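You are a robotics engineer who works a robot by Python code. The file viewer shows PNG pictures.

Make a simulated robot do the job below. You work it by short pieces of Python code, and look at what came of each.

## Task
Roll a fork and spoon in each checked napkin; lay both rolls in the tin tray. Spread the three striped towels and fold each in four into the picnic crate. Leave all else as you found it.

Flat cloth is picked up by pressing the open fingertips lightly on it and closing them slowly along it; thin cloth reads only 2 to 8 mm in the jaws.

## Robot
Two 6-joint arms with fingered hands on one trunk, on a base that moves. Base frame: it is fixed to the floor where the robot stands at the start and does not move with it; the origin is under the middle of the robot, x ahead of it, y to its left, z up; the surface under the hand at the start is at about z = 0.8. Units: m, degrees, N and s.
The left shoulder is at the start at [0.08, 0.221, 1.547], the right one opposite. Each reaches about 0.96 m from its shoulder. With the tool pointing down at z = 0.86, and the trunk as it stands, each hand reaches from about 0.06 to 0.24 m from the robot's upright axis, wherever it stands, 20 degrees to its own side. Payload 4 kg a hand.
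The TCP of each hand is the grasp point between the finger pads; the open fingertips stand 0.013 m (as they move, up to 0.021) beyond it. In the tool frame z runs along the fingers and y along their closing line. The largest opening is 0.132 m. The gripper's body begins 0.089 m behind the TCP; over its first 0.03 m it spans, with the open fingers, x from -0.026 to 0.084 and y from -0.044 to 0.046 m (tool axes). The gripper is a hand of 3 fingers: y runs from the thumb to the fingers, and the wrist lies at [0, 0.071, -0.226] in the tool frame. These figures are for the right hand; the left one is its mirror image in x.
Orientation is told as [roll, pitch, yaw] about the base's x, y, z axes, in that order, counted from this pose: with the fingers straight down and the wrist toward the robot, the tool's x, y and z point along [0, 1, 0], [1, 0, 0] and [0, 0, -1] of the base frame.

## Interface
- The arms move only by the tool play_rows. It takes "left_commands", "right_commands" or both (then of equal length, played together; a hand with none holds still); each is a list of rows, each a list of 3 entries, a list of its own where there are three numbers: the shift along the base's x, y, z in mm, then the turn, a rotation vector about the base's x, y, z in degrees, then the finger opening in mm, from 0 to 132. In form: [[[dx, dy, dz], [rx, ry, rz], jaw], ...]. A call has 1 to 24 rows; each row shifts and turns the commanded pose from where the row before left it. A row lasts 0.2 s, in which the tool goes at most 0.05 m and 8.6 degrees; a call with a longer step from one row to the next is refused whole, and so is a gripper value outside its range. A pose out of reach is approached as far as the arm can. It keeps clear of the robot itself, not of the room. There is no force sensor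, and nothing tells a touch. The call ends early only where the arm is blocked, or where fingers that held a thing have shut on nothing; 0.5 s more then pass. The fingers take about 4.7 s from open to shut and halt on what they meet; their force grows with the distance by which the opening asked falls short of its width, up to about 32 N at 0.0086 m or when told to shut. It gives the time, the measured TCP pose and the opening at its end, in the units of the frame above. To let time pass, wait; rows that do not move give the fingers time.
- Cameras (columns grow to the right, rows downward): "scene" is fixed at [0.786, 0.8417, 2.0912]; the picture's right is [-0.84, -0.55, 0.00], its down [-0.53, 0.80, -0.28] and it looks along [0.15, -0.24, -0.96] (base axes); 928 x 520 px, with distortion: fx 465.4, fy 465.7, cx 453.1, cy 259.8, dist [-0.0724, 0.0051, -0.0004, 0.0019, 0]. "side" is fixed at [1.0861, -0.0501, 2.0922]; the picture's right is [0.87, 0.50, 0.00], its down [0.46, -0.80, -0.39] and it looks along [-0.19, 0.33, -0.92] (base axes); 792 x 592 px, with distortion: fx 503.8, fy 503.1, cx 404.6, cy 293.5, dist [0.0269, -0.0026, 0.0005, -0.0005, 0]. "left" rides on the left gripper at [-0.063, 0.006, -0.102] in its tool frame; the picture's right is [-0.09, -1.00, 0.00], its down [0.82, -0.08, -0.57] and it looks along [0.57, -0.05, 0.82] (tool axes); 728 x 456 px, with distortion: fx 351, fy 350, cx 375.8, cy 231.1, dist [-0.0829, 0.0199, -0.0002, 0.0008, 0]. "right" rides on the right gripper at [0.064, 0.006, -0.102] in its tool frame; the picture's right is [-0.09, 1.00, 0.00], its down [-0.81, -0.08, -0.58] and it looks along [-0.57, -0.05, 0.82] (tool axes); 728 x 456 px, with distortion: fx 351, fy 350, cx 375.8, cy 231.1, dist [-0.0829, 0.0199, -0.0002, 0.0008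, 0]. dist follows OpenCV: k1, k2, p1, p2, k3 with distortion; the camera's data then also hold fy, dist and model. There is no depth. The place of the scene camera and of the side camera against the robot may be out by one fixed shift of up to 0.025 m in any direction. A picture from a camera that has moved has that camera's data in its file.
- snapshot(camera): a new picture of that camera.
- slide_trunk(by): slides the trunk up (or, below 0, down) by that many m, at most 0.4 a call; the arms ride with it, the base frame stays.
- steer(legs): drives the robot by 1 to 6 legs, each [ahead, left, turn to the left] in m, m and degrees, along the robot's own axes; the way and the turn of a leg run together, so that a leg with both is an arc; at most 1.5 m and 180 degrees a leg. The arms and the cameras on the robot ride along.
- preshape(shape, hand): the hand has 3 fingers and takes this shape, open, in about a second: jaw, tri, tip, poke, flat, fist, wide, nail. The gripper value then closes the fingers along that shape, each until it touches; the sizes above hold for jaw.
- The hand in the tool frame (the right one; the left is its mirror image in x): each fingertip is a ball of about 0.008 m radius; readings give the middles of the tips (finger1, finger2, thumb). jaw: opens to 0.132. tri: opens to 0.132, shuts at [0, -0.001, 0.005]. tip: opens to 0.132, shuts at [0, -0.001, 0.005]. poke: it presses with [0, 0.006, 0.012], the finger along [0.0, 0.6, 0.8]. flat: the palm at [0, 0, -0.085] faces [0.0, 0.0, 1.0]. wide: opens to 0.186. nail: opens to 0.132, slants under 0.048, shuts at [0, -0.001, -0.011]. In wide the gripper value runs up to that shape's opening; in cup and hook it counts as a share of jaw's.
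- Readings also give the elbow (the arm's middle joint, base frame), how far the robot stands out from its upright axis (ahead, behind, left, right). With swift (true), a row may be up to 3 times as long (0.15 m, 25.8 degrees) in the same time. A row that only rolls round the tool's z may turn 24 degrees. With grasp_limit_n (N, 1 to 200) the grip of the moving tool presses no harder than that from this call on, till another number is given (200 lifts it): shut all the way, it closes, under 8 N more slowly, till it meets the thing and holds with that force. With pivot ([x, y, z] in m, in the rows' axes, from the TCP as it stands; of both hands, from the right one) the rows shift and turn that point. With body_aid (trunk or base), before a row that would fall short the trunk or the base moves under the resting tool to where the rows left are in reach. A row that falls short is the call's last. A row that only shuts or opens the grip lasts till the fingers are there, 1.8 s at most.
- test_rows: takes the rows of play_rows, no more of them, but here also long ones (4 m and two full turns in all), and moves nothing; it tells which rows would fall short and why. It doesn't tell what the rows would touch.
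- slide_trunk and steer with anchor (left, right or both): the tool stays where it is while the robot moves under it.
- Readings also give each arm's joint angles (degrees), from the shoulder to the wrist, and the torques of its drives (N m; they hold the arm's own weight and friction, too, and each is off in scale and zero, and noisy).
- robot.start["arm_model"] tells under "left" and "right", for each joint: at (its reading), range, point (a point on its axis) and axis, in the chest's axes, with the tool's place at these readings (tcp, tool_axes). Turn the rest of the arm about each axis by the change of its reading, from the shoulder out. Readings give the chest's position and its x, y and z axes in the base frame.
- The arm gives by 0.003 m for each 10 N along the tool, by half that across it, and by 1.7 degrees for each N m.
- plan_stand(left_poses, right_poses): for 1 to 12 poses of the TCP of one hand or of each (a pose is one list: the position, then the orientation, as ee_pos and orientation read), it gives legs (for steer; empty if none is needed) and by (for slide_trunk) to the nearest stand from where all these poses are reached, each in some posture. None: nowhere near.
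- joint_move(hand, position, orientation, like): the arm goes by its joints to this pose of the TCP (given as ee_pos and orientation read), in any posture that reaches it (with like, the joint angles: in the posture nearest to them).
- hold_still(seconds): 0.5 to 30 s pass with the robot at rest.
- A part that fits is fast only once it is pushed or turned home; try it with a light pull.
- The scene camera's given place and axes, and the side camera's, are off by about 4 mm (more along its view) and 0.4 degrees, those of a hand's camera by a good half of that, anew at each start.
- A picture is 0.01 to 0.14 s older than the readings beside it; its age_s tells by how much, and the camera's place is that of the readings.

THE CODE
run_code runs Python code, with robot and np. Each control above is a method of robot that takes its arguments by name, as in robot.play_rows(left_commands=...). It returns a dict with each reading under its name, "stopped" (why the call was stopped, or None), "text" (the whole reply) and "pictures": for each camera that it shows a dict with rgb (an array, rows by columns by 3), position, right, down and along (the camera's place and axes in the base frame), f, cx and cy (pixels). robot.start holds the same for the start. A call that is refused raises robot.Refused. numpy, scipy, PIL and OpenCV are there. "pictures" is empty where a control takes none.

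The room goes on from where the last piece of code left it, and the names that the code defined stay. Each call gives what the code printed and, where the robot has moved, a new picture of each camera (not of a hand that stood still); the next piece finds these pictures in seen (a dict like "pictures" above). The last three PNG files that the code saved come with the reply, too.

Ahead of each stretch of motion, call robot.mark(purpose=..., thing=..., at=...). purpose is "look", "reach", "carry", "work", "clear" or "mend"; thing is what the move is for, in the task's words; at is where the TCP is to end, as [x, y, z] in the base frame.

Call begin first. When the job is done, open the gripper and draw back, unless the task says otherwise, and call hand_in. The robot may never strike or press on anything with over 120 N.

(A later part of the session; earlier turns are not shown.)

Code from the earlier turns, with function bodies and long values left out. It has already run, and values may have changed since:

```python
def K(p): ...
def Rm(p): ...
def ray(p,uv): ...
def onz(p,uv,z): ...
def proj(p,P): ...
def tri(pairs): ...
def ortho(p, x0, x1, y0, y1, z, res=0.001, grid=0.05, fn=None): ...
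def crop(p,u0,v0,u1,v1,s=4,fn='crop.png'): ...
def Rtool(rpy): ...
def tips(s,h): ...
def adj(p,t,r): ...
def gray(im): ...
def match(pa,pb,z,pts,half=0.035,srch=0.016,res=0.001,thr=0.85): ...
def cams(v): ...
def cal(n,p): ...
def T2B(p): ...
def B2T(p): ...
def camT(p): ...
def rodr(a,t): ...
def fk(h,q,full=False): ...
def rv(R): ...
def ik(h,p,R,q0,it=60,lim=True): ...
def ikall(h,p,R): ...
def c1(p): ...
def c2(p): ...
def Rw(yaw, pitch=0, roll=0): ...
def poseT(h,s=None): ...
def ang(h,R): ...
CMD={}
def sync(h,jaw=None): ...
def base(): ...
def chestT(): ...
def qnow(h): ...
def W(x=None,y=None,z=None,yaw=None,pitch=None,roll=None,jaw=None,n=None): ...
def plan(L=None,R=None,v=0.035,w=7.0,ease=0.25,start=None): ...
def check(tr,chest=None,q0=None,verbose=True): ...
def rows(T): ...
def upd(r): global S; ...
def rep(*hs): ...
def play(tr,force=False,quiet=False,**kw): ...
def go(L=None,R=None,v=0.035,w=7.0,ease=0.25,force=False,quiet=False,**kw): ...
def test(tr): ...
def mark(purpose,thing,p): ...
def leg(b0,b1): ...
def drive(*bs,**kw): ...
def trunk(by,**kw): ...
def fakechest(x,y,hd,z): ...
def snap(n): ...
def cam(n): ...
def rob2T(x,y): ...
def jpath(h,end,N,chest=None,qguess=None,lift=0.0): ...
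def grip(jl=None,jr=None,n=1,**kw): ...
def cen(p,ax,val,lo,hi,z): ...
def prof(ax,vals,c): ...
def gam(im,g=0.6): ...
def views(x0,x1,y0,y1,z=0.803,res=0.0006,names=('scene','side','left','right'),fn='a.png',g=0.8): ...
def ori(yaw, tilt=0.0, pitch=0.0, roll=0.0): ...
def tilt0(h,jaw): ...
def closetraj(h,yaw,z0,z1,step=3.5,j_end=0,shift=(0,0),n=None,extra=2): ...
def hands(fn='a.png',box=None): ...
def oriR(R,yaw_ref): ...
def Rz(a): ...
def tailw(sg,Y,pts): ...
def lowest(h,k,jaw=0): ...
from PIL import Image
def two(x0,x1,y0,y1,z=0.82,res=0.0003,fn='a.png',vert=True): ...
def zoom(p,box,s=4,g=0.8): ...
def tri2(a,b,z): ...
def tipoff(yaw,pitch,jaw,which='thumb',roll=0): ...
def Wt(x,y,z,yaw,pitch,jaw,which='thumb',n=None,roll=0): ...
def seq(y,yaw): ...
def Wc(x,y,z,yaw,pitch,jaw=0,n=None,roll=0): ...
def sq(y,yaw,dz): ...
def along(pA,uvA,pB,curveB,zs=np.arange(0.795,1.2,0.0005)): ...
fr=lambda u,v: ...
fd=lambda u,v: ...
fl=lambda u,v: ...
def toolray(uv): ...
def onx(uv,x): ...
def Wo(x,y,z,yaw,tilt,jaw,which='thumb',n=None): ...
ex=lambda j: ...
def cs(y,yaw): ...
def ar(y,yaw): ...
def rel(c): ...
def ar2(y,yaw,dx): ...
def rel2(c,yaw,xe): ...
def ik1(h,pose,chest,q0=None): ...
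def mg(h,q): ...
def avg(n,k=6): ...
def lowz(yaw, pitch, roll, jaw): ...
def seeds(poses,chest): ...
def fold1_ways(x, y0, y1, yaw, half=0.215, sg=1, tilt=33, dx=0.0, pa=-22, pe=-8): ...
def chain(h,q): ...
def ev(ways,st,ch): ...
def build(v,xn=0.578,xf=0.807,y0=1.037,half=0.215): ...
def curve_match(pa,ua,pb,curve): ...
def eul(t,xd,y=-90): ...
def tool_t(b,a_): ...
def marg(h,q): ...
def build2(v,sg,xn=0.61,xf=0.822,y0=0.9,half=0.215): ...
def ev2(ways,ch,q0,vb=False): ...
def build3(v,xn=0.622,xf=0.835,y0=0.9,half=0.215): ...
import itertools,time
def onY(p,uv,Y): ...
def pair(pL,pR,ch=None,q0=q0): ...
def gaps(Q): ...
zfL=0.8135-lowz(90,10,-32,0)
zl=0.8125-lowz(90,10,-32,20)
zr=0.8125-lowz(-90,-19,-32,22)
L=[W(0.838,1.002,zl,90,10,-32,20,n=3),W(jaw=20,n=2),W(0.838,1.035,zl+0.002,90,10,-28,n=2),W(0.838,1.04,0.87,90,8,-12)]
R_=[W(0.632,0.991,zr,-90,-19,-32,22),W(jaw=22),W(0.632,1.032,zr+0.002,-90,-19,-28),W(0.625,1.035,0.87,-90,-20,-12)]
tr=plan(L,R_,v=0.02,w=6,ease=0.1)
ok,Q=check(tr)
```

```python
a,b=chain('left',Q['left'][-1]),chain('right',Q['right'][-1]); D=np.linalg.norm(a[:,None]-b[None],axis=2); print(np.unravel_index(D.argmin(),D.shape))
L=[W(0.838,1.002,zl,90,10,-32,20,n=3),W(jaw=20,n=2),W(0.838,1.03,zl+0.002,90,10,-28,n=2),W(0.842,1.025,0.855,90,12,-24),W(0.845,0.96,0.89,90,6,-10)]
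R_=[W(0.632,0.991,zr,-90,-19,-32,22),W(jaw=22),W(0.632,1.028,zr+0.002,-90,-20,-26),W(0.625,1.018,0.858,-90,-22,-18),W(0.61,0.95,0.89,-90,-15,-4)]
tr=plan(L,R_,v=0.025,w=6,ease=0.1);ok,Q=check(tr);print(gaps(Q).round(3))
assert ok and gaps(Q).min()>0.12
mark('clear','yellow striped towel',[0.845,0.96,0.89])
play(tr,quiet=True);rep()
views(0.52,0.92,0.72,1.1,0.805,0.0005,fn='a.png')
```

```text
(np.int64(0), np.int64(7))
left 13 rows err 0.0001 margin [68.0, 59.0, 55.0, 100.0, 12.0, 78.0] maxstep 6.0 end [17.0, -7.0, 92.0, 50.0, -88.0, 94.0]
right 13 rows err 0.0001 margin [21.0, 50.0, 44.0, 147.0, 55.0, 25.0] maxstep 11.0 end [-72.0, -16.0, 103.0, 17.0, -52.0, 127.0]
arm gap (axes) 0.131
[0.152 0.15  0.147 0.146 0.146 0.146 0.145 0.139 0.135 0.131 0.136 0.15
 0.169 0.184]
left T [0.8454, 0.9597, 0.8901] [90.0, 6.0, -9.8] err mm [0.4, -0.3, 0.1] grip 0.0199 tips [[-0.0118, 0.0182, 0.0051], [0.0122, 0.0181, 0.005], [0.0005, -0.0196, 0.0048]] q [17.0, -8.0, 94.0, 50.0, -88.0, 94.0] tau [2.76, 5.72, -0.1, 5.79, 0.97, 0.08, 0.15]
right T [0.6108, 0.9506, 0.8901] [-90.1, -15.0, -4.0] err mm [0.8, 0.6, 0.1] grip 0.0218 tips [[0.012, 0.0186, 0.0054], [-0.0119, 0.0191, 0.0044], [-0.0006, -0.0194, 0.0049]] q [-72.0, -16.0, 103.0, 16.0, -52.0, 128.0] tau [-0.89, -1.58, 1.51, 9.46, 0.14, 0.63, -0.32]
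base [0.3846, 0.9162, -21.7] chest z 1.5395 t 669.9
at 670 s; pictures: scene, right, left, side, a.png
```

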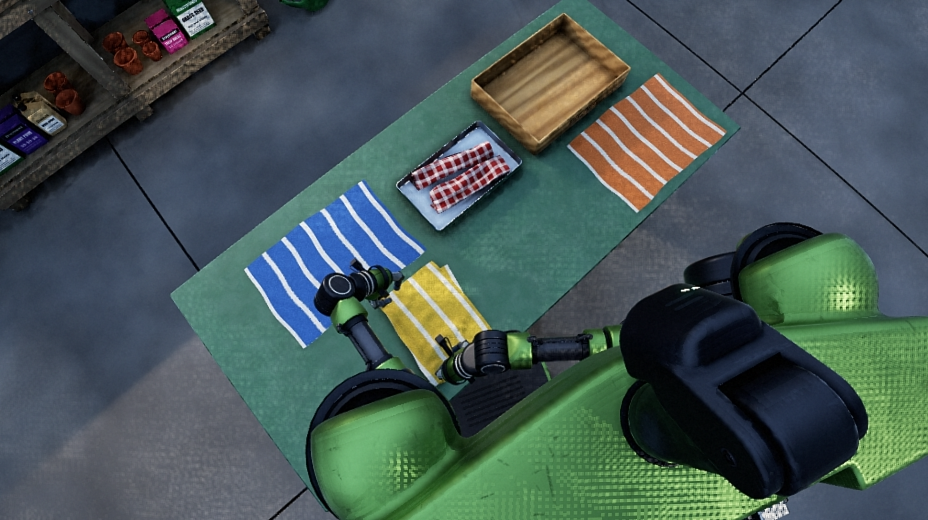

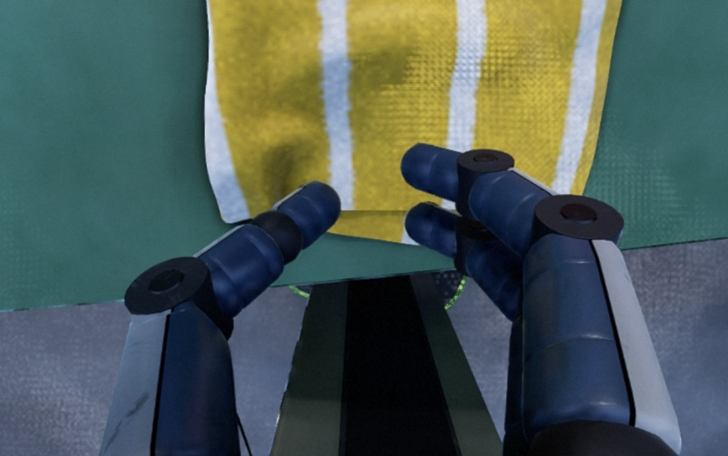

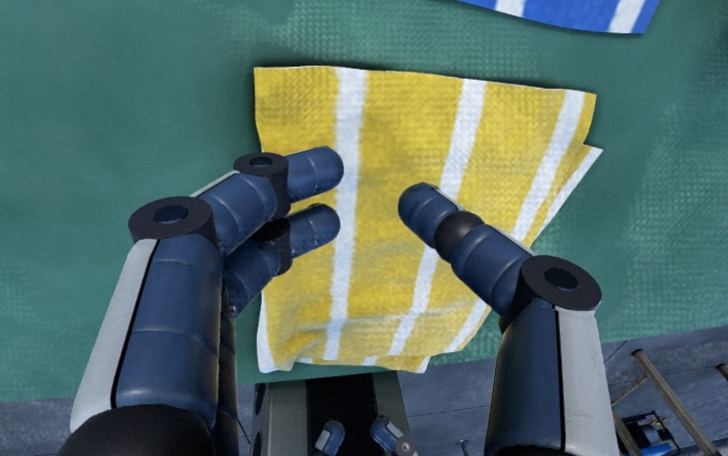

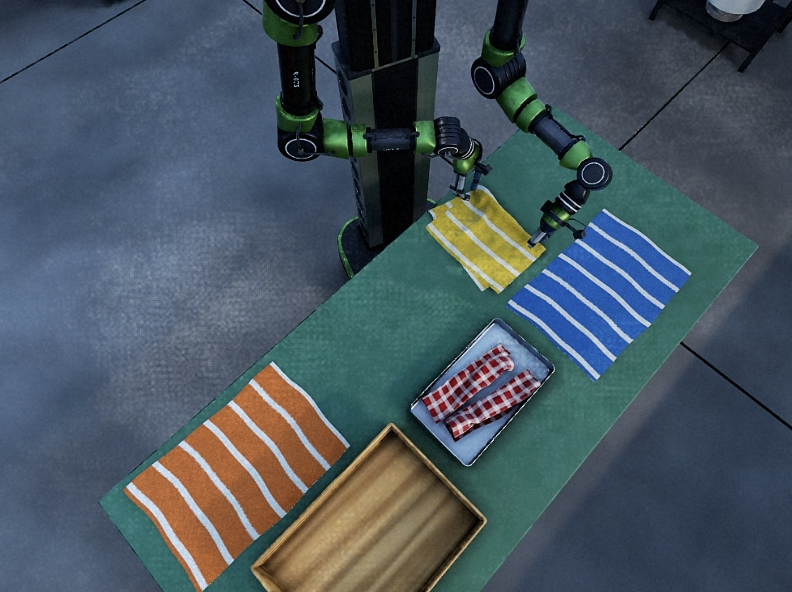

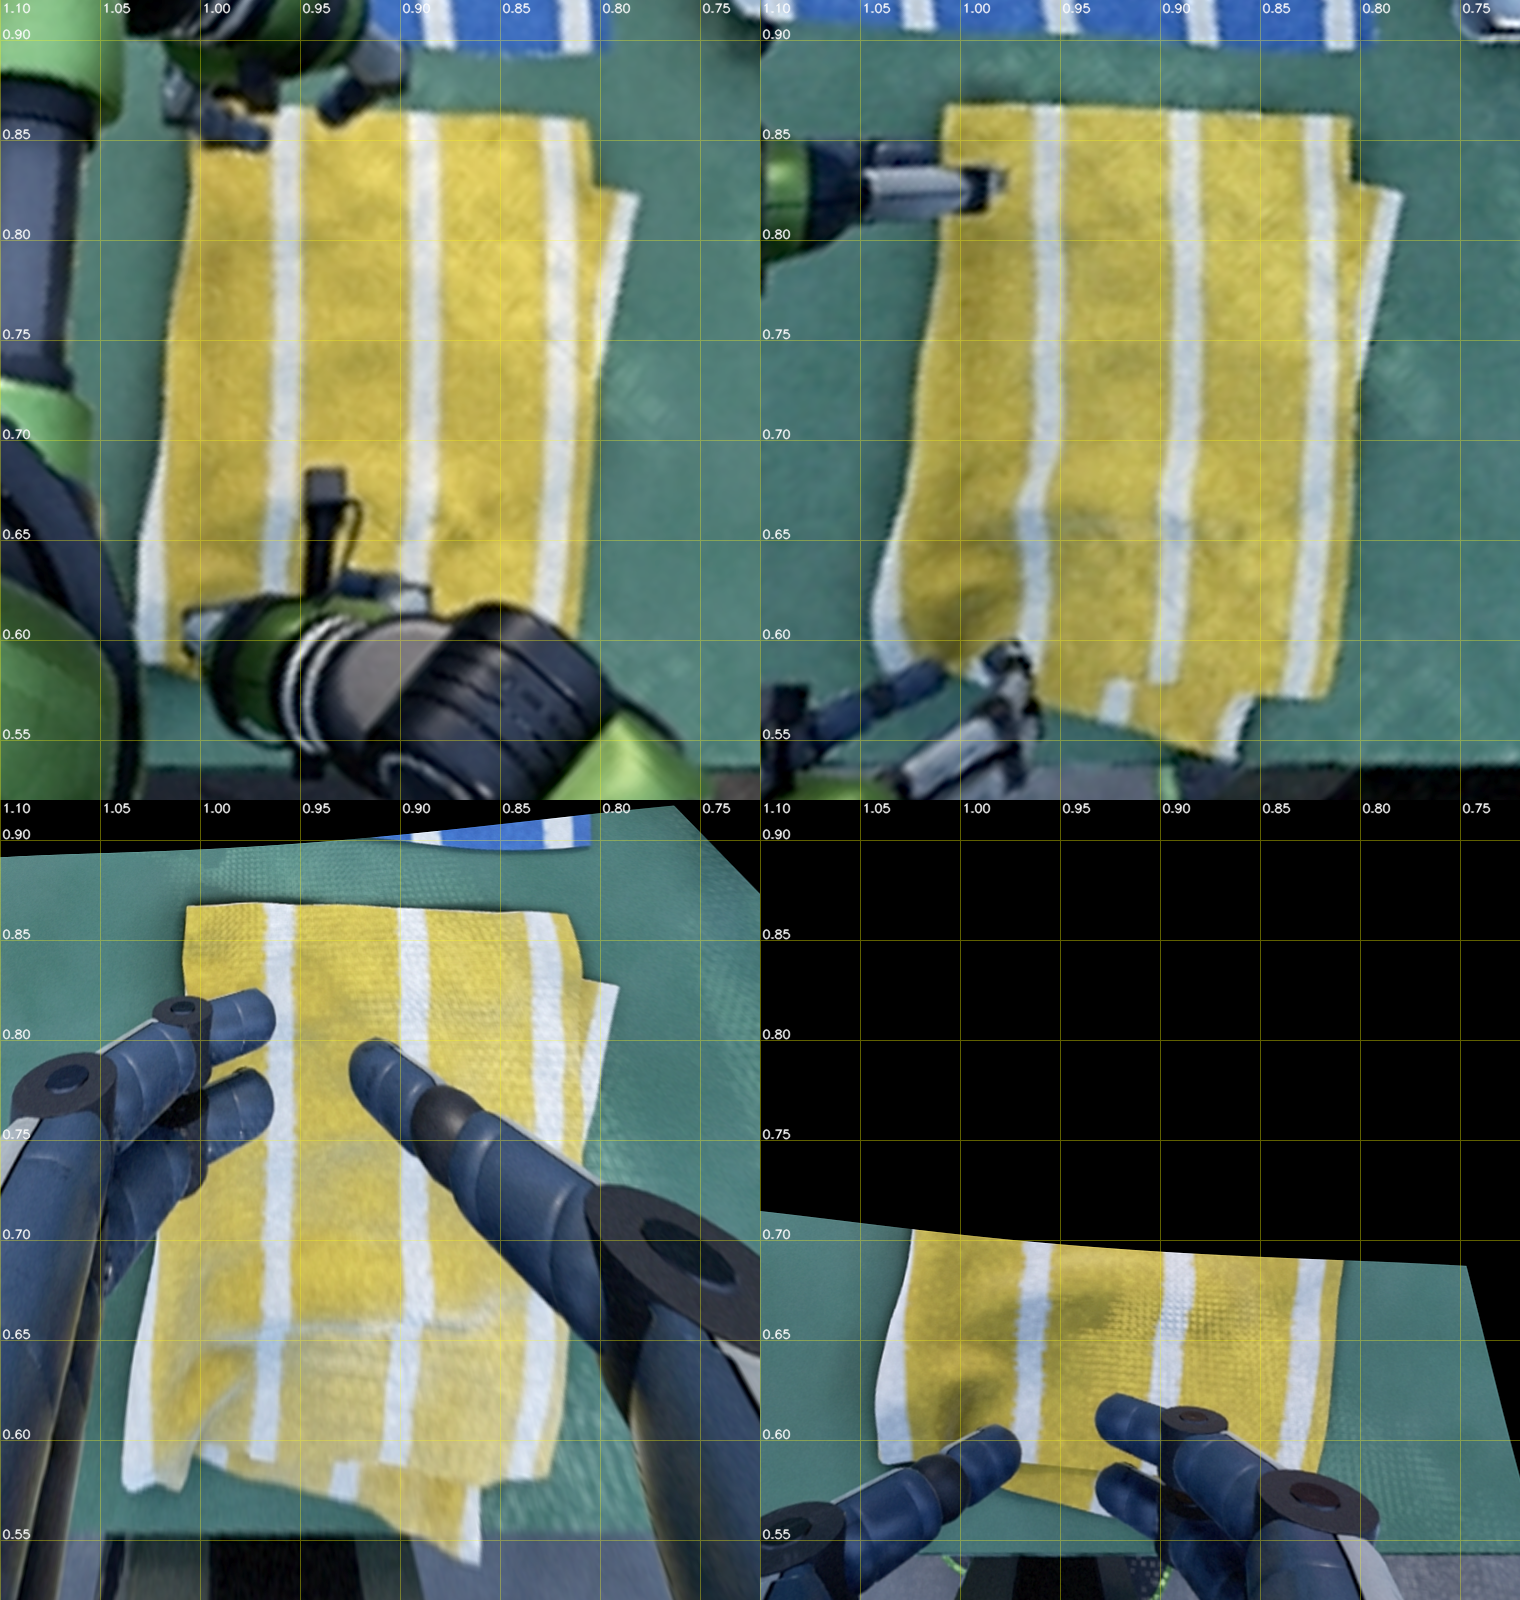

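```python
L=[W(0.852,0.89,0.885,90,2,-3,28),W(0.856,0.836,0.85,90,0,0,30)]
R_=[W(0.606,0.885,0.885,-58,-8,0,28),W(0.604,0.825,0.85,-25,0,0,30)]
tr=plan(L,R_,v=0.03,w=8,ease=0.2);ok,Q=check(tr);print(gaps(Q).round(3))
assert ok and gaps(Q).min()>0.12
mark('mend','yellow striped towel',[0.856,0.836,0.811])
play(tr,quiet=True);rep()
pl=snap('left');pr=snap('right')
Image.fromarray(np.hstack([gam(ortho(pl,0.77,0.91,0.75,0.91,0.803,0.0002,0.01),0.8),gam(ortho(pr,0.52,0.66,0.76,0.92,0.803,0.0002,0.01),0.8)])).save('a.png')
```

```text
left 10 rows err 0.0000 margin [90.0, 59.0, 54.0, 114.0, 27.0, 63.0] maxstep 4.0 end [-9.0, -0.0, 81.0, 38.0, -64.0, 109.0]
right 10 rows err 0.0001 margin [35.0, 49.0, 43.0, 128.0, 5.0, 45.0] maxstep 12.0 end [-42.0, -9.0, 90.0, 29.0, -110.0, 48.0]
arm gap (axes) 0.184
[0.184 0.185 0.186 0.186 0.186 0.188 0.19  0.195 0.201 0.198 0.194]
left T [0.8566, 0.8364, 0.8493] [90.0, 0.0, -0.1] err mm [0.6, 0.4, -0.7] grip 0.0289 tips [[-0.0121, 0.023, 0.0063], [0.0114, 0.0223, 0.0055], [0.0003, -0.024, 0.005]] q [-9.0, -1.0, 82.0, 38.0, -64.0, 109.0] tau [1.6, 8.56, -0.01, 5.51, 0.75, 0.23, 0.09]
right T [0.605, 0.8256, 0.8493] [-25.1, 0.1, 0.0] err mm [1.0, 0.6, -0.7] grip 0.0289 tips [[0.0108, 0.0232, 0.0041], [-0.0118, 0.0232, 0.005], [-0.0007, -0.0237, 0.0039]] q [-43.0, -9.0, 91.0, 29.0, -109.0, 49.0] tau [-0.25, -0.07, 1.36, 8.48, 0.3, 0.04, -0.37]
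base [0.3846, 0.9162, -21.7] chest z 1.5395 t 673.0
at 673 s; pictures: scene, right, left, side, a.png
```

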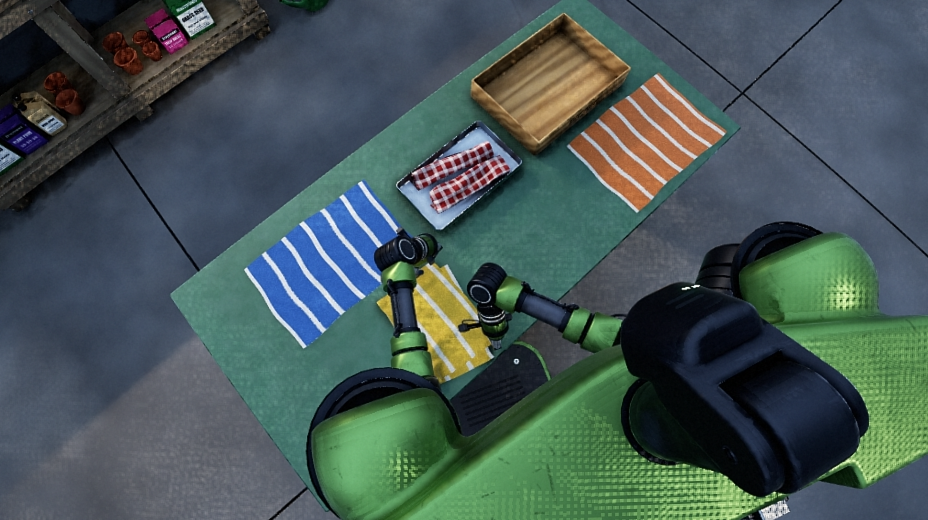

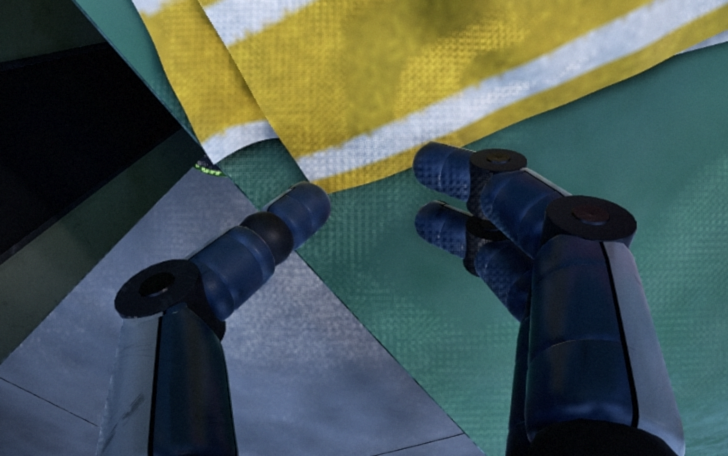

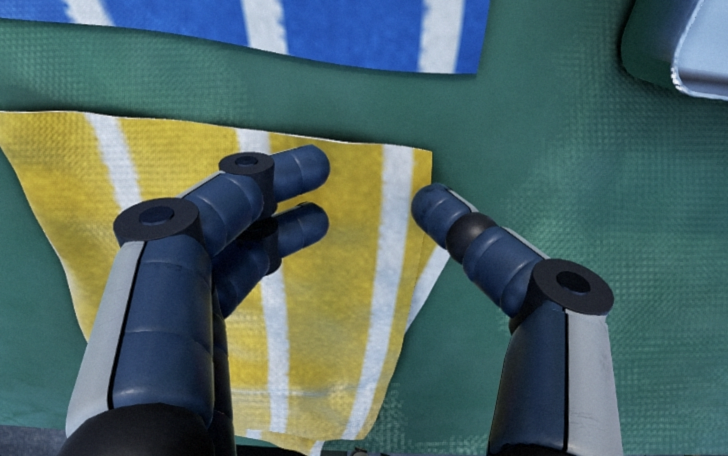

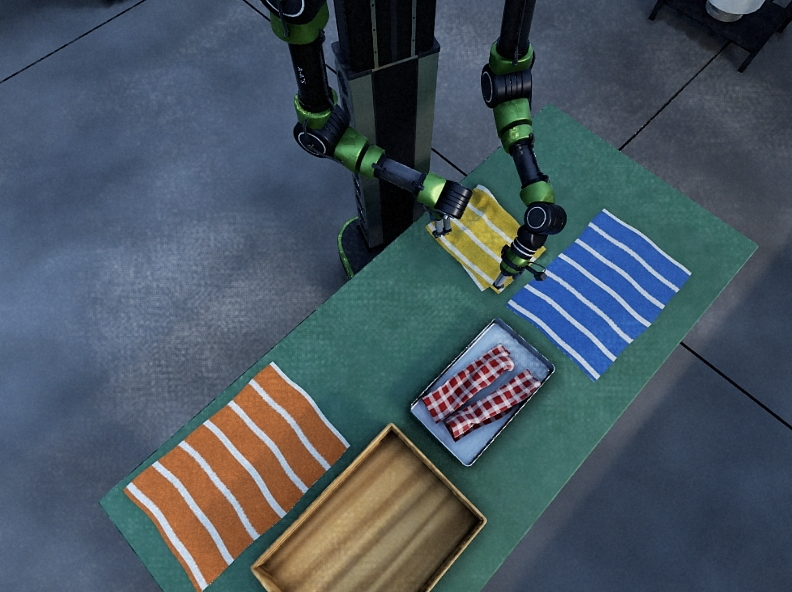

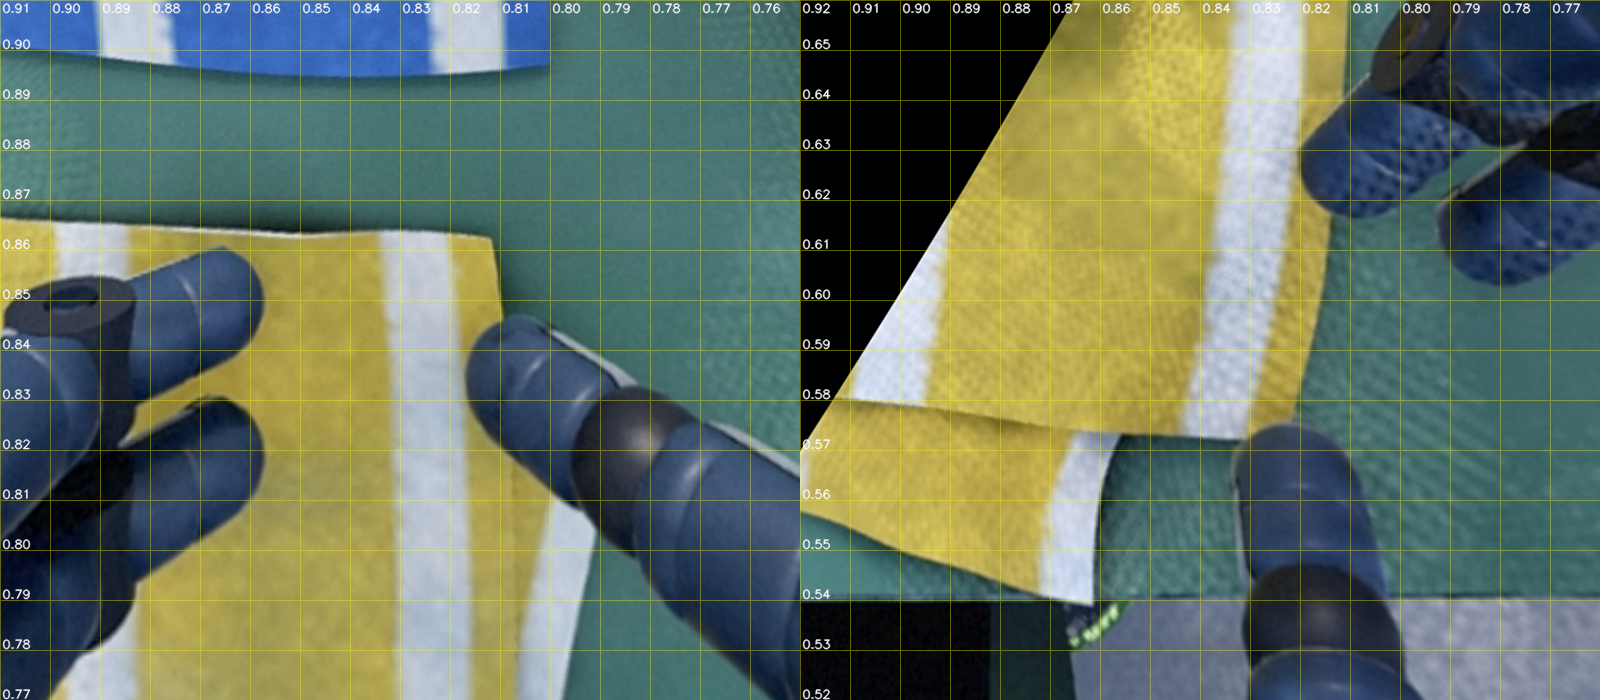

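```python
go([W(0.856,0.843,0.825,79),W(0.856,0.843,0.8105,**ori(78,tilt0('left',30)),n=2)],[W(0.6035,0.8275,0.825,-23),W(0.6035,0.8275,0.8105,**ori(-23,tilt0('right',30)),n=2)],v=0.02,quiet=True)
rep()
a=np.hstack([gam(snap('left')['rgb']),gam(snap('right')['rgb'])])
play({'left':closetraj('left',78,0.8105,0.8115,shift=(0.003,0.015)),'right':closetraj('right',-23,0.8105,0.8115,shift=(0.014,-0.006))},quiet=True,grasp_limit_n=13)
rep()
Image.fromarray(np.vstack([a,np.hstack([gam(snap('left')['rgb']),gam(snap('right')['rgb'])])])).save('a.png')
```

```text
left T [0.8567, 0.8417, 0.8148] [77.9, -0.5, 1.6] err mm [0.7, -1.3, 4.3] grip 0.0296 tips [[-0.0121, 0.023, 0.0063], [0.0114, 0.0223, 0.0055], [0.0, -0.0228, 0.0034]] q [-8.0, 3.0, 72.0, 40.0, -67.0, 95.0] tau [2.7, 5.13, 0.1, 2.69, -0.6, 0.23, -0.06]
right T [0.604, 0.829, 0.8148] [-23.0, -0.6, -0.1] err mm [0.5, 1.5, 4.3] grip 0.0316 tips [[0.0108, 0.0232, 0.0041], [-0.0118, 0.0232, 0.005], [0.0, -0.0227, 0.0039]] q [-44.0, -7.0, 83.0, 28.0, -104.0, 45.0] tau [-0.25, -3.36, 1.1, 5.16, -0.18, 0.74, -0.37]
base [0.3845, 0.9161, -21.7] chest z 1.5398 t 674.5
left T [0.8597, 0.8574, 0.8123] [78.0, -0.9, 3.5] err mm [0.7, -0.6, 0.8] grip 0.0062 tips [[-0.0117, 0.0034, 0.0025], [0.0123, 0.0076, 0.003], [-0.0001, -0.0056, 0.0009]] q [-7.0, 2.0, 73.0, 38.0, -68.0, 94.0] tau [2.45, 8.13, 0.0, 4.71, 0.02, 0.45, -0.02]
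right T [0.6186, 0.8224, 0.8128] [-22.9, -2.1, -0.7] err mm [1.1, 0.9, 1.3] grip 0.007 tips [[0.0129, 0.0071, 0.0035], [-0.0121, 0.0074, 0.003], [0.0004, -0.0057, 0.0013]] q [-43.0, -6.0, 82.0, 26.0, -103.0, 43.0] tau [0.31, -1.54, 0.89, 6.77, -0.12, -0.03, -0.42]
base [0.3846, 0.9162, -21.7] chest z 1.5395 t 677.4
at 677 s; pictures: scene, right, left, side, a.png
```

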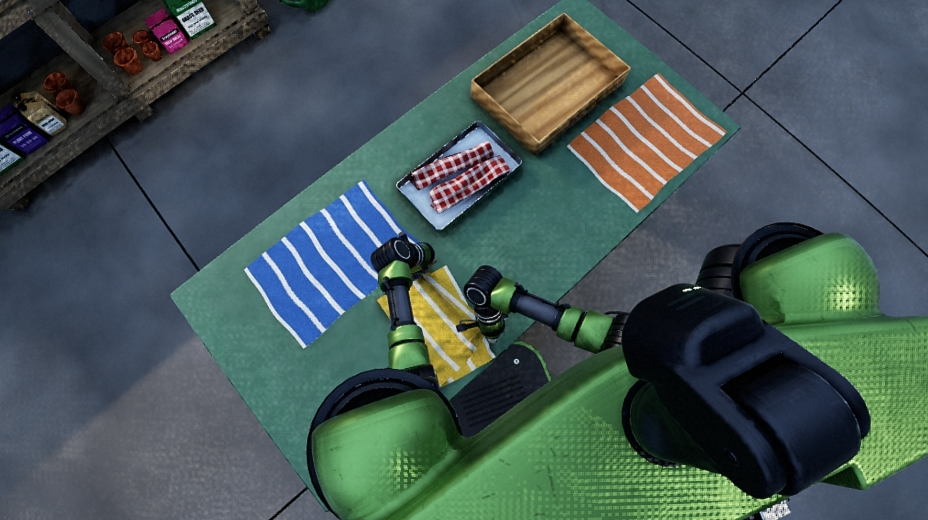

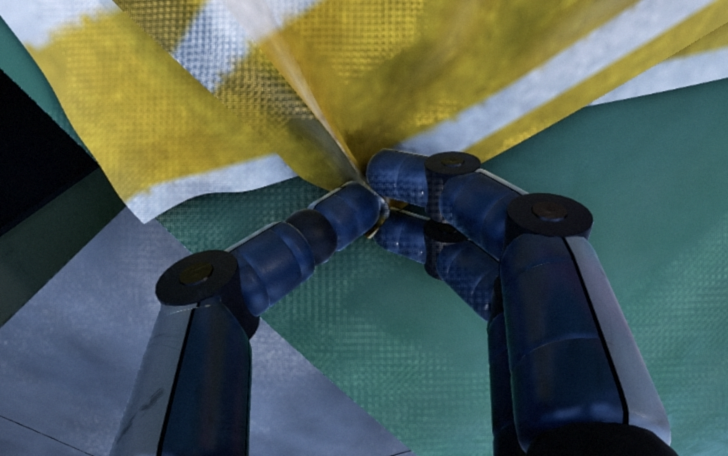

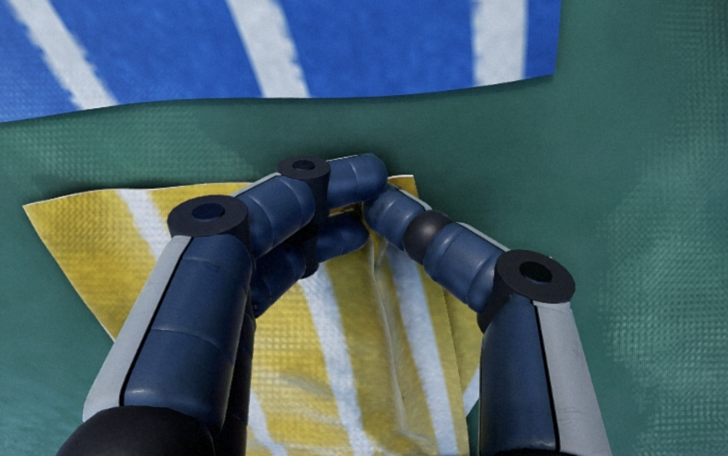

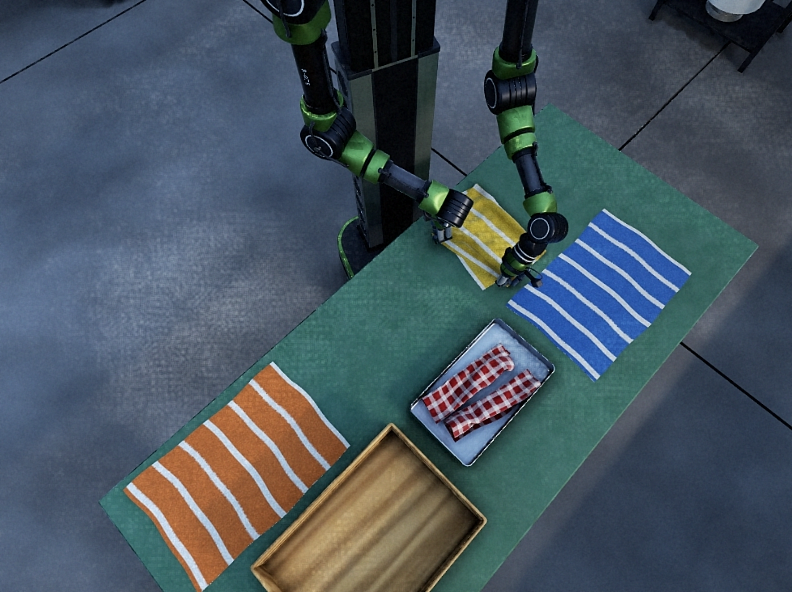

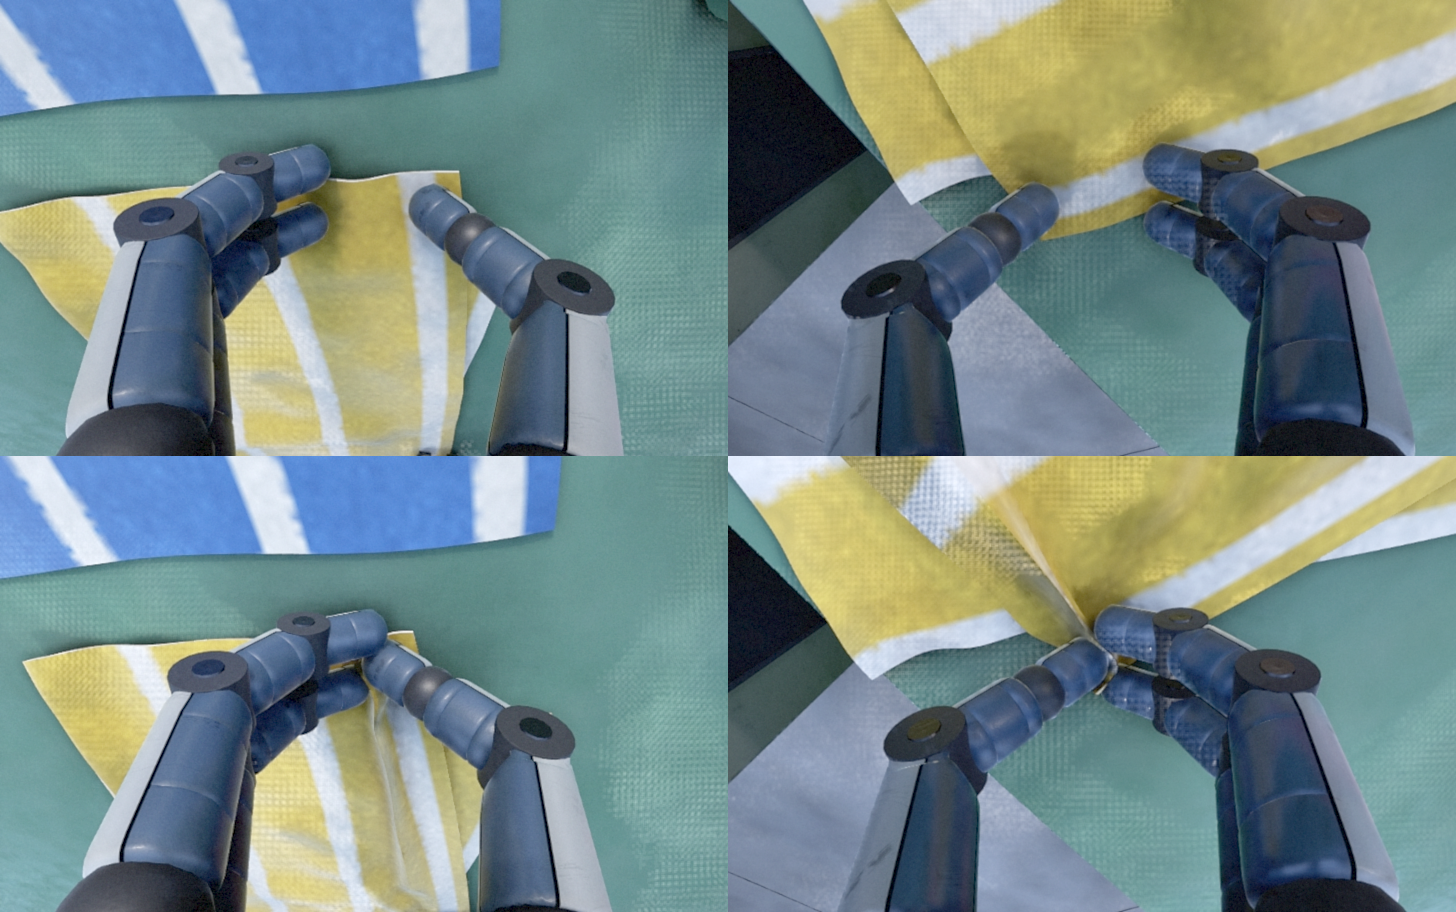

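```python
for h in CMD: CMD[h][6]=0
mark('mend','yellow striped towel',[0.8275,0.839,0.818])
L=[W(0.857,0.861,0.83,78,0,0,n=2),W(0.848,0.882,0.87,74,0,0),W(0.835,0.897,0.895,69,0,0)]
R_=[W(0.619,0.826,0.83,-24,-2,0),W(0.613,0.85,0.872,-28,-6,-3),W(0.598,0.885,0.90,-33,-9,-5)]
tr=plan(L,R_,v=0.022,w=6);print(np.linalg.norm(tr['left'][:,:3]-tr['right'][:,:3],axis=1).round(3))
play(tr);rep()
views(0.50,0.90,0.72,1.1,0.803,0.0005,fn='a.png')
```

```text
[0.244 0.243 0.242 0.24  0.239 0.237 0.236 0.237 0.237]
left 8 rows err 0.0001 margin [100.0, 61.0, 53.0, 123.0, 26.0, 78.0] maxstep 5.0 end [-0.0, -5.0, 94.0, 40.0, -89.0, 91.0]
right 8 rows err 0.0000 margin [49.0, 55.0, 44.0, 136.0, 9.0, 100.0] maxstep 6.0 end [-58.0, -11.0, 103.0, 28.0, -101.0, 72.0]
arm gap (axes) 0.179
left T [0.8358, 0.897, 0.8945] [68.9, -0.1, 0.2] err mm [0.8, -0.0, -0.5] grip 0.0016 tips [[-0.0119, 0.002, 0.0032], [0.0121, 0.0055, 0.0035], [0.0001, -0.0049, 0.0018]] q [-1.0, -6.0, 95.0, 40.0, -88.0, 91.0] tau [1.1, 7.19, 0.05, 5.73, 0.62, 0.16, 0.14]
right T [0.5987, 0.8863, 0.8992] [-33.1, -8.9, -4.9] err mm [0.7, 1.3, -0.8] grip 0.0027 tips [[0.0129, 0.0067, 0.0038], [-0.0118, 0.0059, 0.0045], [0.0, -0.0058, 0.0029]] q [-59.0, -12.0, 103.0, 28.0, -100.0, 72.0] tau [-0.41, -0.98, 1.25, 8.59, 0.34, -0.05, -0.39]
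base [0.3846, 0.9162, -21.7] chest z 1.5395 t 679.6
at 682 s; pictures: scene, right, left, side, a.png
```

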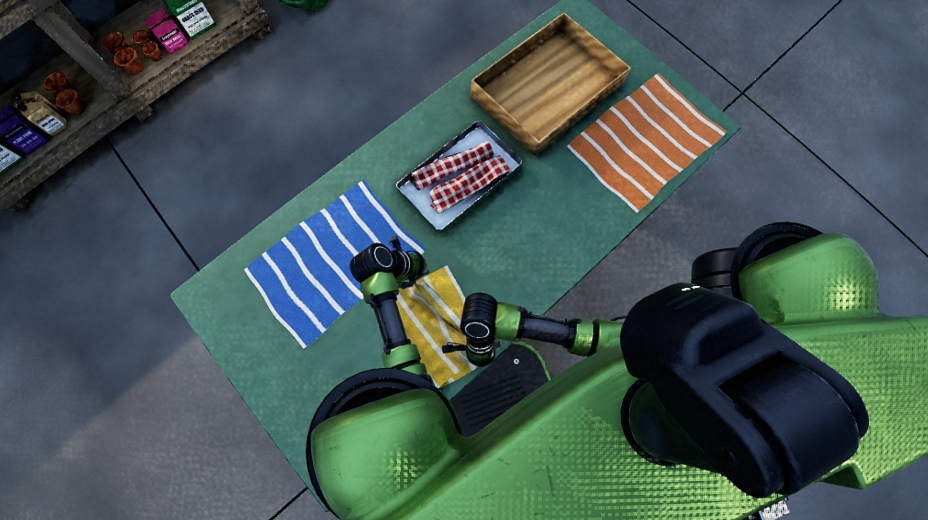

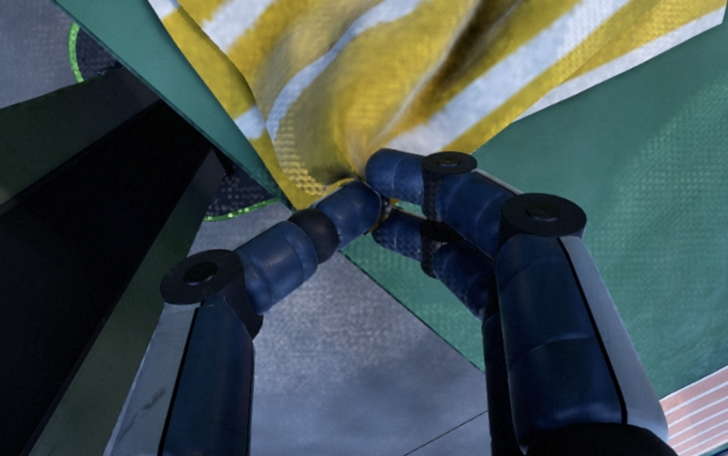

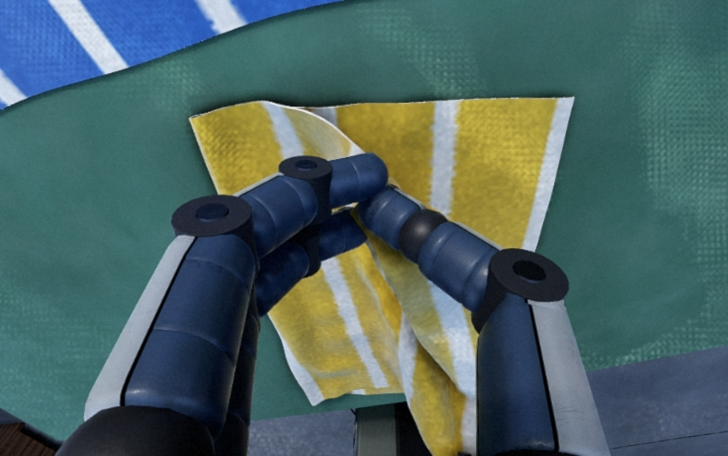

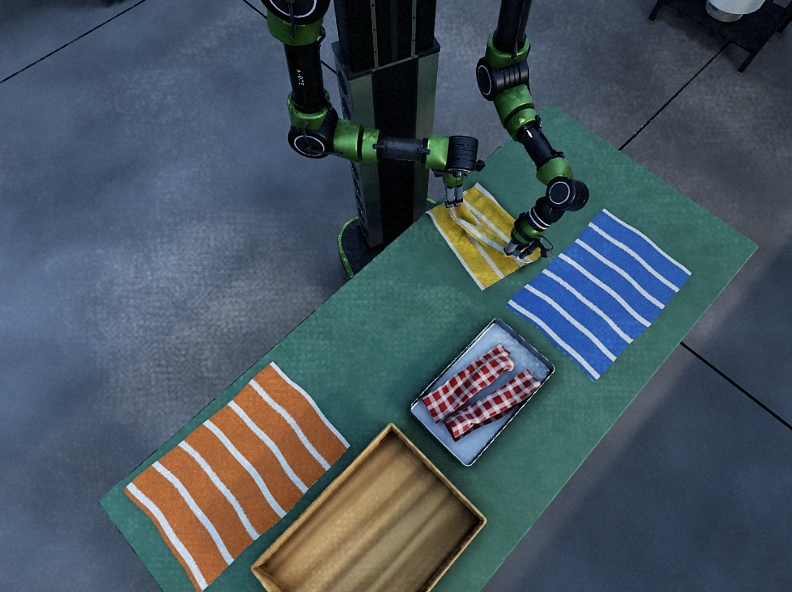

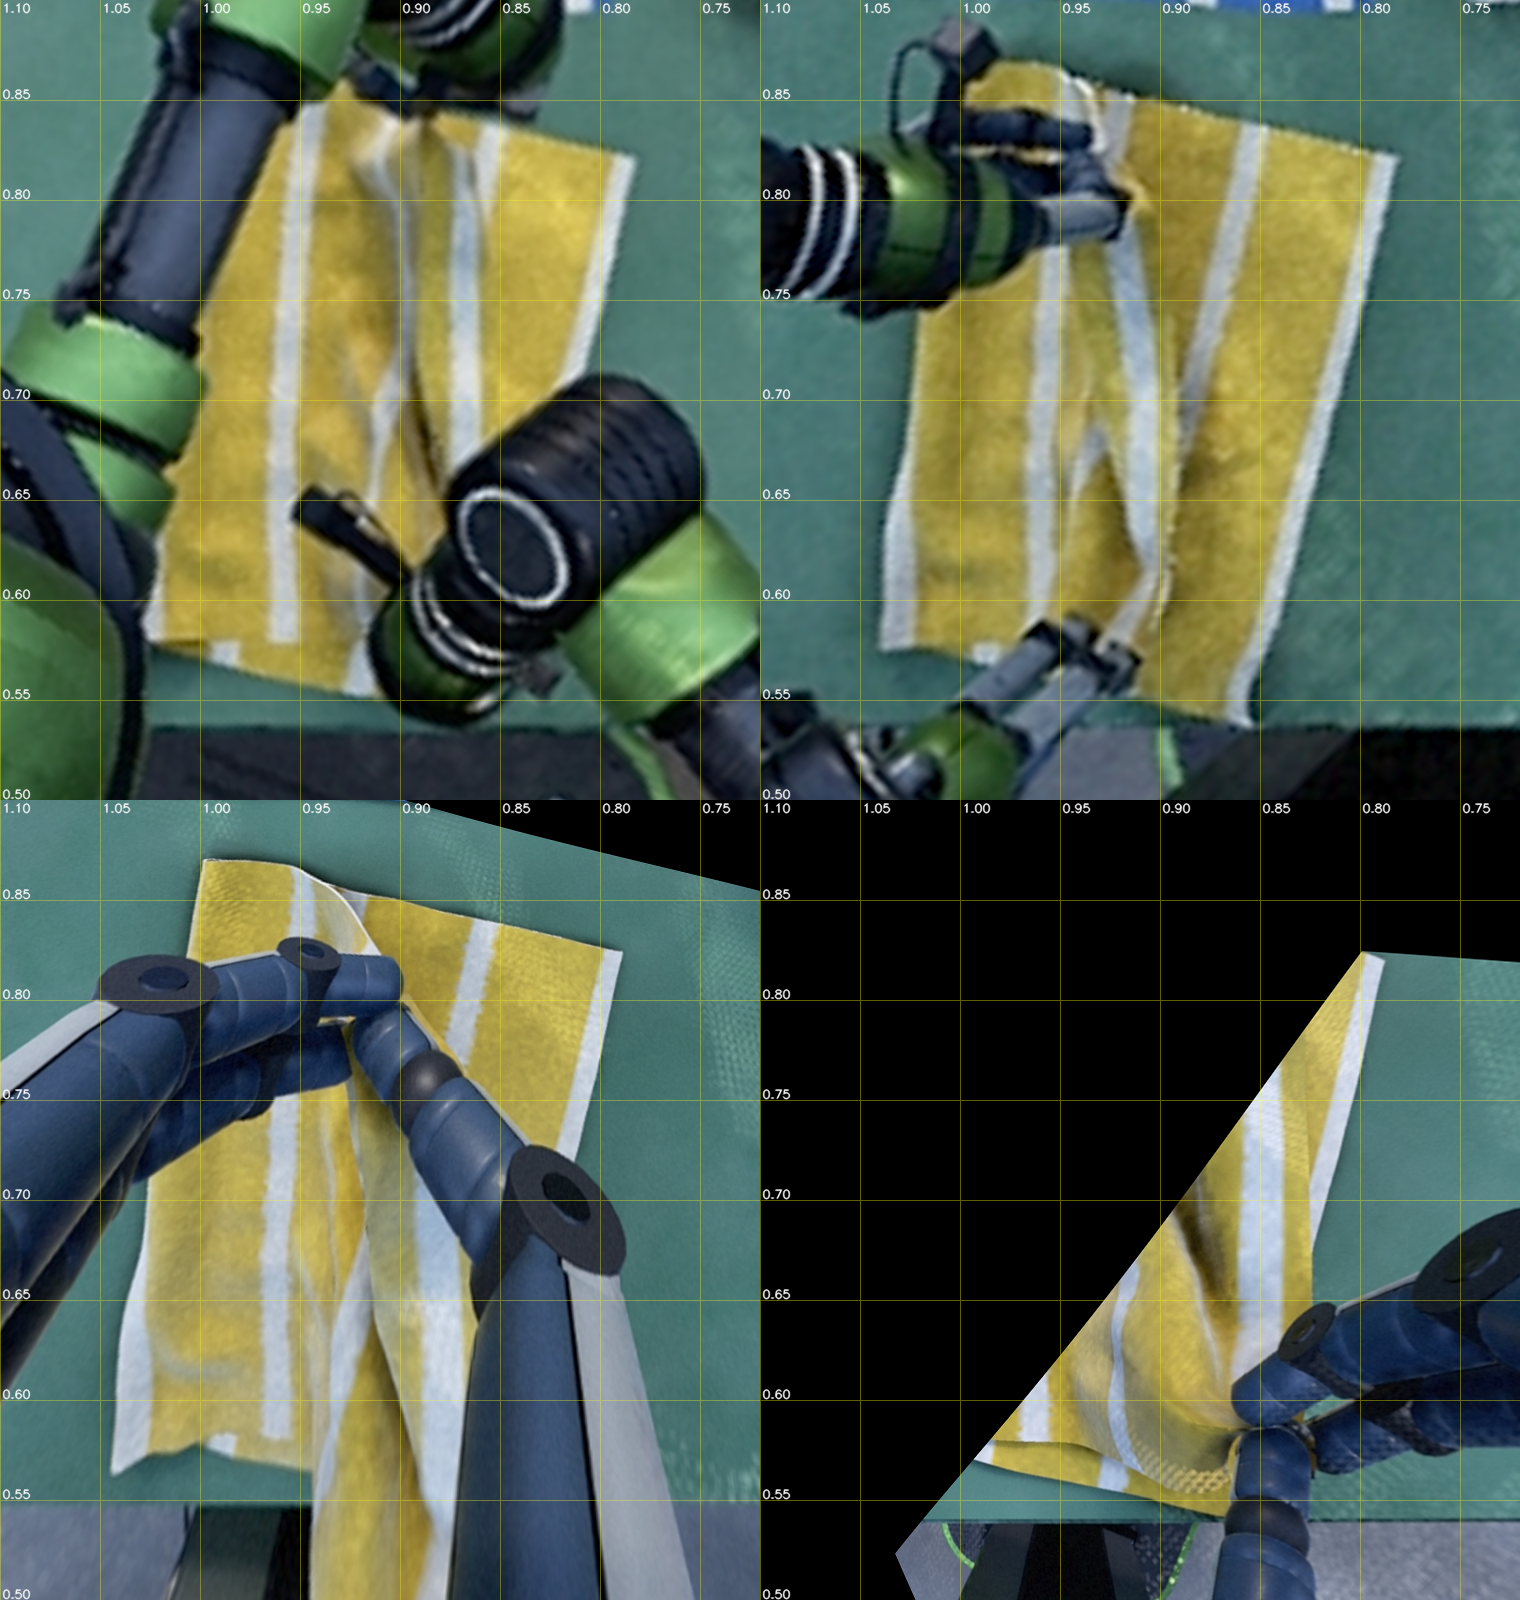

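```python
L=[W(0.843,0.945,0.935,72,2,0),W(0.853,1.0,0.968,76,4,0)]
R_=[W(0.612,0.98,0.96,-36,-14,8),W(0.628,1.068,0.982,-40,-18,22)]
tr=plan(L,R_,v=0.028,w=6);print(np.linalg.norm(tr['left'][:,:3]-tr['right'][:,:3],axis=1).round(3))
ok,Q=check(tr);print(gaps(Q).round(3))
assert ok and gaps(Q).min()>0.125
play(tr,quiet=True);rep()
views(0.50,0.90,0.75,1.15,0.803,0.0005,fn='a.png')
```

```text
[0.237 0.237 0.236 0.235 0.235 0.235 0.235 0.235 0.235 0.235]
left 9 rows err 0.0000 margin [89.0, 60.0, 41.0, 122.0, 7.0, 79.0] maxstep 3.0 end [18.0, -5.0, 106.0, 42.0, -108.0, 93.0]
right 9 rows err 0.0000 margin [38.0, 55.0, 39.0, 121.0, 14.0, 93.0] maxstep 5.0 end [-69.0, -5.0, 104.0, 43.0, -75.0, 78.0]
arm gap (axes) 0.069
[0.179 0.17  0.152 0.133 0.116 0.101 0.088 0.078 0.071 0.069]
Traceback (most recent call last):
  File "code236", line 5, in <module>
    assert ok and gaps(Q).min()>0.125
           ^^^^^^^^^^^^^^^^^^^^^^^^^^
AssertionError
at 682 s; pictures: none, as the robot has not moved
```

```python
ch=chestT();q0={'left':qnow('left'),'right':qnow('right')}
def pr2(pL,pR):
    ql,el=ik1('left',pL,ch,q0['left']);qr,er=ik1('right',pR,ch,q0['right'])
    D=np.linalg.norm(chain('left',ql)[:,None]-chain('right',qr)[None],axis=2)
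    return max(el,er),min(marg('left',ql),marg('right',qr)),D.min(),np.unravel_index(D.argmin(),D.shape),(ch[0]+ch[1]@chain('left',ql)[0]).round(2)
for Y in (1.04,1.065):
  out=[]
  for yl,pl_,rl in itertools.product((76,90),(0,15),(-20,0)):
    for yr,pr_,rr in itertools.product((-40,-65),(-30,-10,5),(25,40)):
        r=pr2([0.853,1.0,0.968,yl,pl_,rl],[0.626,Y,0.982,yr,pr_,rr])
        if r[0]<0.002: out.append((min(r[1]/100+0.08,r[2]),(yl,pl_,rl,yr,pr_,rr),r))
  out.sort(key=lambda k:-k[0])
  for k in out[:6]: print(Y,k[1],round(k[2][1]),round(k[2][2],3),k[2][3],k[2][4])
```

```text
1.04 (90, 0, -20, -65, 5, 40) 15 0.147 (np.int64(3), np.int64(32)) [0.51 1.09 1.16]
1.04 (76, 0, -20, -65, 5, 40) 7 0.144 (np.int64(3), np.int64(32)) [0.53 1.09 1.16]
1.04 (76, 0, -20, -65, -10, 40) 7 0.143 (np.int64(3), np.int64(32)) [0.53 1.09 1.16]
1.04 (90, 0, -20, -65, -10, 40) 15 0.143 (np.int64(3), np.int64(32)) [0.51 1.09 1.16]
1.04 (90, 0, -20, -65, -30, 40) 15 0.14 (np.int64(2), np.int64(32)) [0.51 1.09 1.16]
1.04 (76, 0, -20, -65, -30, 40) 7 0.139 (np.int64(2), np.int64(32)) [0.53 1.09 1.16]
1.065 (90, 0, -20, -65, 5, 40) 15 0.128 (np.int64(4), np.int64(32)) [0.51 1.09 1.16]
1.065 (76, 0, -20, -65, 5, 40) 7 0.125 (np.int64(3), np.int64(32)) [0.53 1.09 1.16]
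1.065 (90, 15, -20, -65, 5, 40) 6 0.124 (np.int64(2), np.int64(32)) [0.57 1.1  1.16]
1.065 (90, 0, -20, -65, -10, 40) 15 0.123 (np.int64(3), np.int64(32)) [0.51 1.09 1.16]
1.065 (76, 0, -20, -65, -10, 40) 7 0.123 (np.int64(3), np.int64(32)) [0.53 1.09 1.16]
1.065 (90, 0, 0, -65, 5, 40) 19 0.121 (np.int64(4), np.int64(32)) [0.51 1.1  1.16]
at 682 s; pictures: none, as the robot has not moved
```

```python
L=[W(0.843,0.945,0.935,77,0,-7),W(0.853,1.0,0.968,85,0,-15)]
R_=[W(0.611,0.975,0.957,-46,-10,16),W(0.626,1.06,0.977,-60,-10,35)]
tr=plan(L,R_,v=0.028,w=6.5);print(np.linalg.norm(tr['left'][:,:3]-tr['right'][:,:3],axis=1).round(3))
ok,Q=check(tr);print(gaps(Q).round(3))
assert ok and gaps(Q).min()>0.112
play(tr,quiet=True);rep()
views(0.50,0.90,0.75,1.15,0.803,0.0005,fn='a.png')
```

```text
[0.237 0.237 0.236 0.235 0.235 0.235 0.235 0.235 0.235 0.235 0.235]
left 10 rows err 0.0001 margin [79.0, 56.0, 41.0, 108.0, 13.0, 81.0] maxstep 4.0 end [28.0, -9.0, 106.0, 56.0, -102.0, 89.0]
right 10 rows err 0.0000 margin [47.0, 54.0, 39.0, 96.0, 14.0, 94.0] maxstep 5.0 end [-60.0, -10.0, 101.0, 68.0, -65.0, 74.0]
arm gap (axes) 0.111
[0.179 0.171 0.154 0.139 0.128 0.12  0.115 0.112 0.111 0.112 0.113]
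Traceback (most recent call last):
  File "code238", line 5, in <module>
    assert ok and gaps(Q).min()>0.112
           ^^^^^^^^^^^^^^^^^^^^^^^^^^
AssertionError
at 682 s; pictures: none, as the robot has not moved
```

```python
play(tr,quiet=True);rep()
views(0.50,0.90,0.75,1.15,0.803,0.0005,fn='a.png')
```

```text
left T [0.8529, 1.0006, 0.9672] [85.1, 0.2, -14.9] err mm [-0.1, 0.6, -0.8] grip 0.0016 tips [[-0.0119, 0.002, 0.0032], [0.0123, 0.007, 0.0043], [0.0001, -0.0042, 0.0007]] q [28.0, -10.0, 107.0, 56.0, -102.0, 89.0] tau [1.26, 5.13, 0.4, 6.32, 0.83, 0.14, 0.1]
right T [0.627, 1.0611, 0.9766] [-60.0, -9.9, 34.9] err mm [1.0, 1.1, -0.4] grip 0.0023 tips [[0.0116, 0.006, 0.003], [-0.0118, 0.0059, 0.0045], [0.0, -0.0058, 0.0029]] q [-61.0, -10.0, 101.0, 67.0, -65.0, 75.0] tau [-1.0, -0.86, 0.09, 9.19, 0.53, 0.32, -0.53]
base [0.3846, 0.9162, -21.7] chest z 1.5395 t 689.2
at 690 s; pictures: scene, right, left, side, a.png
```

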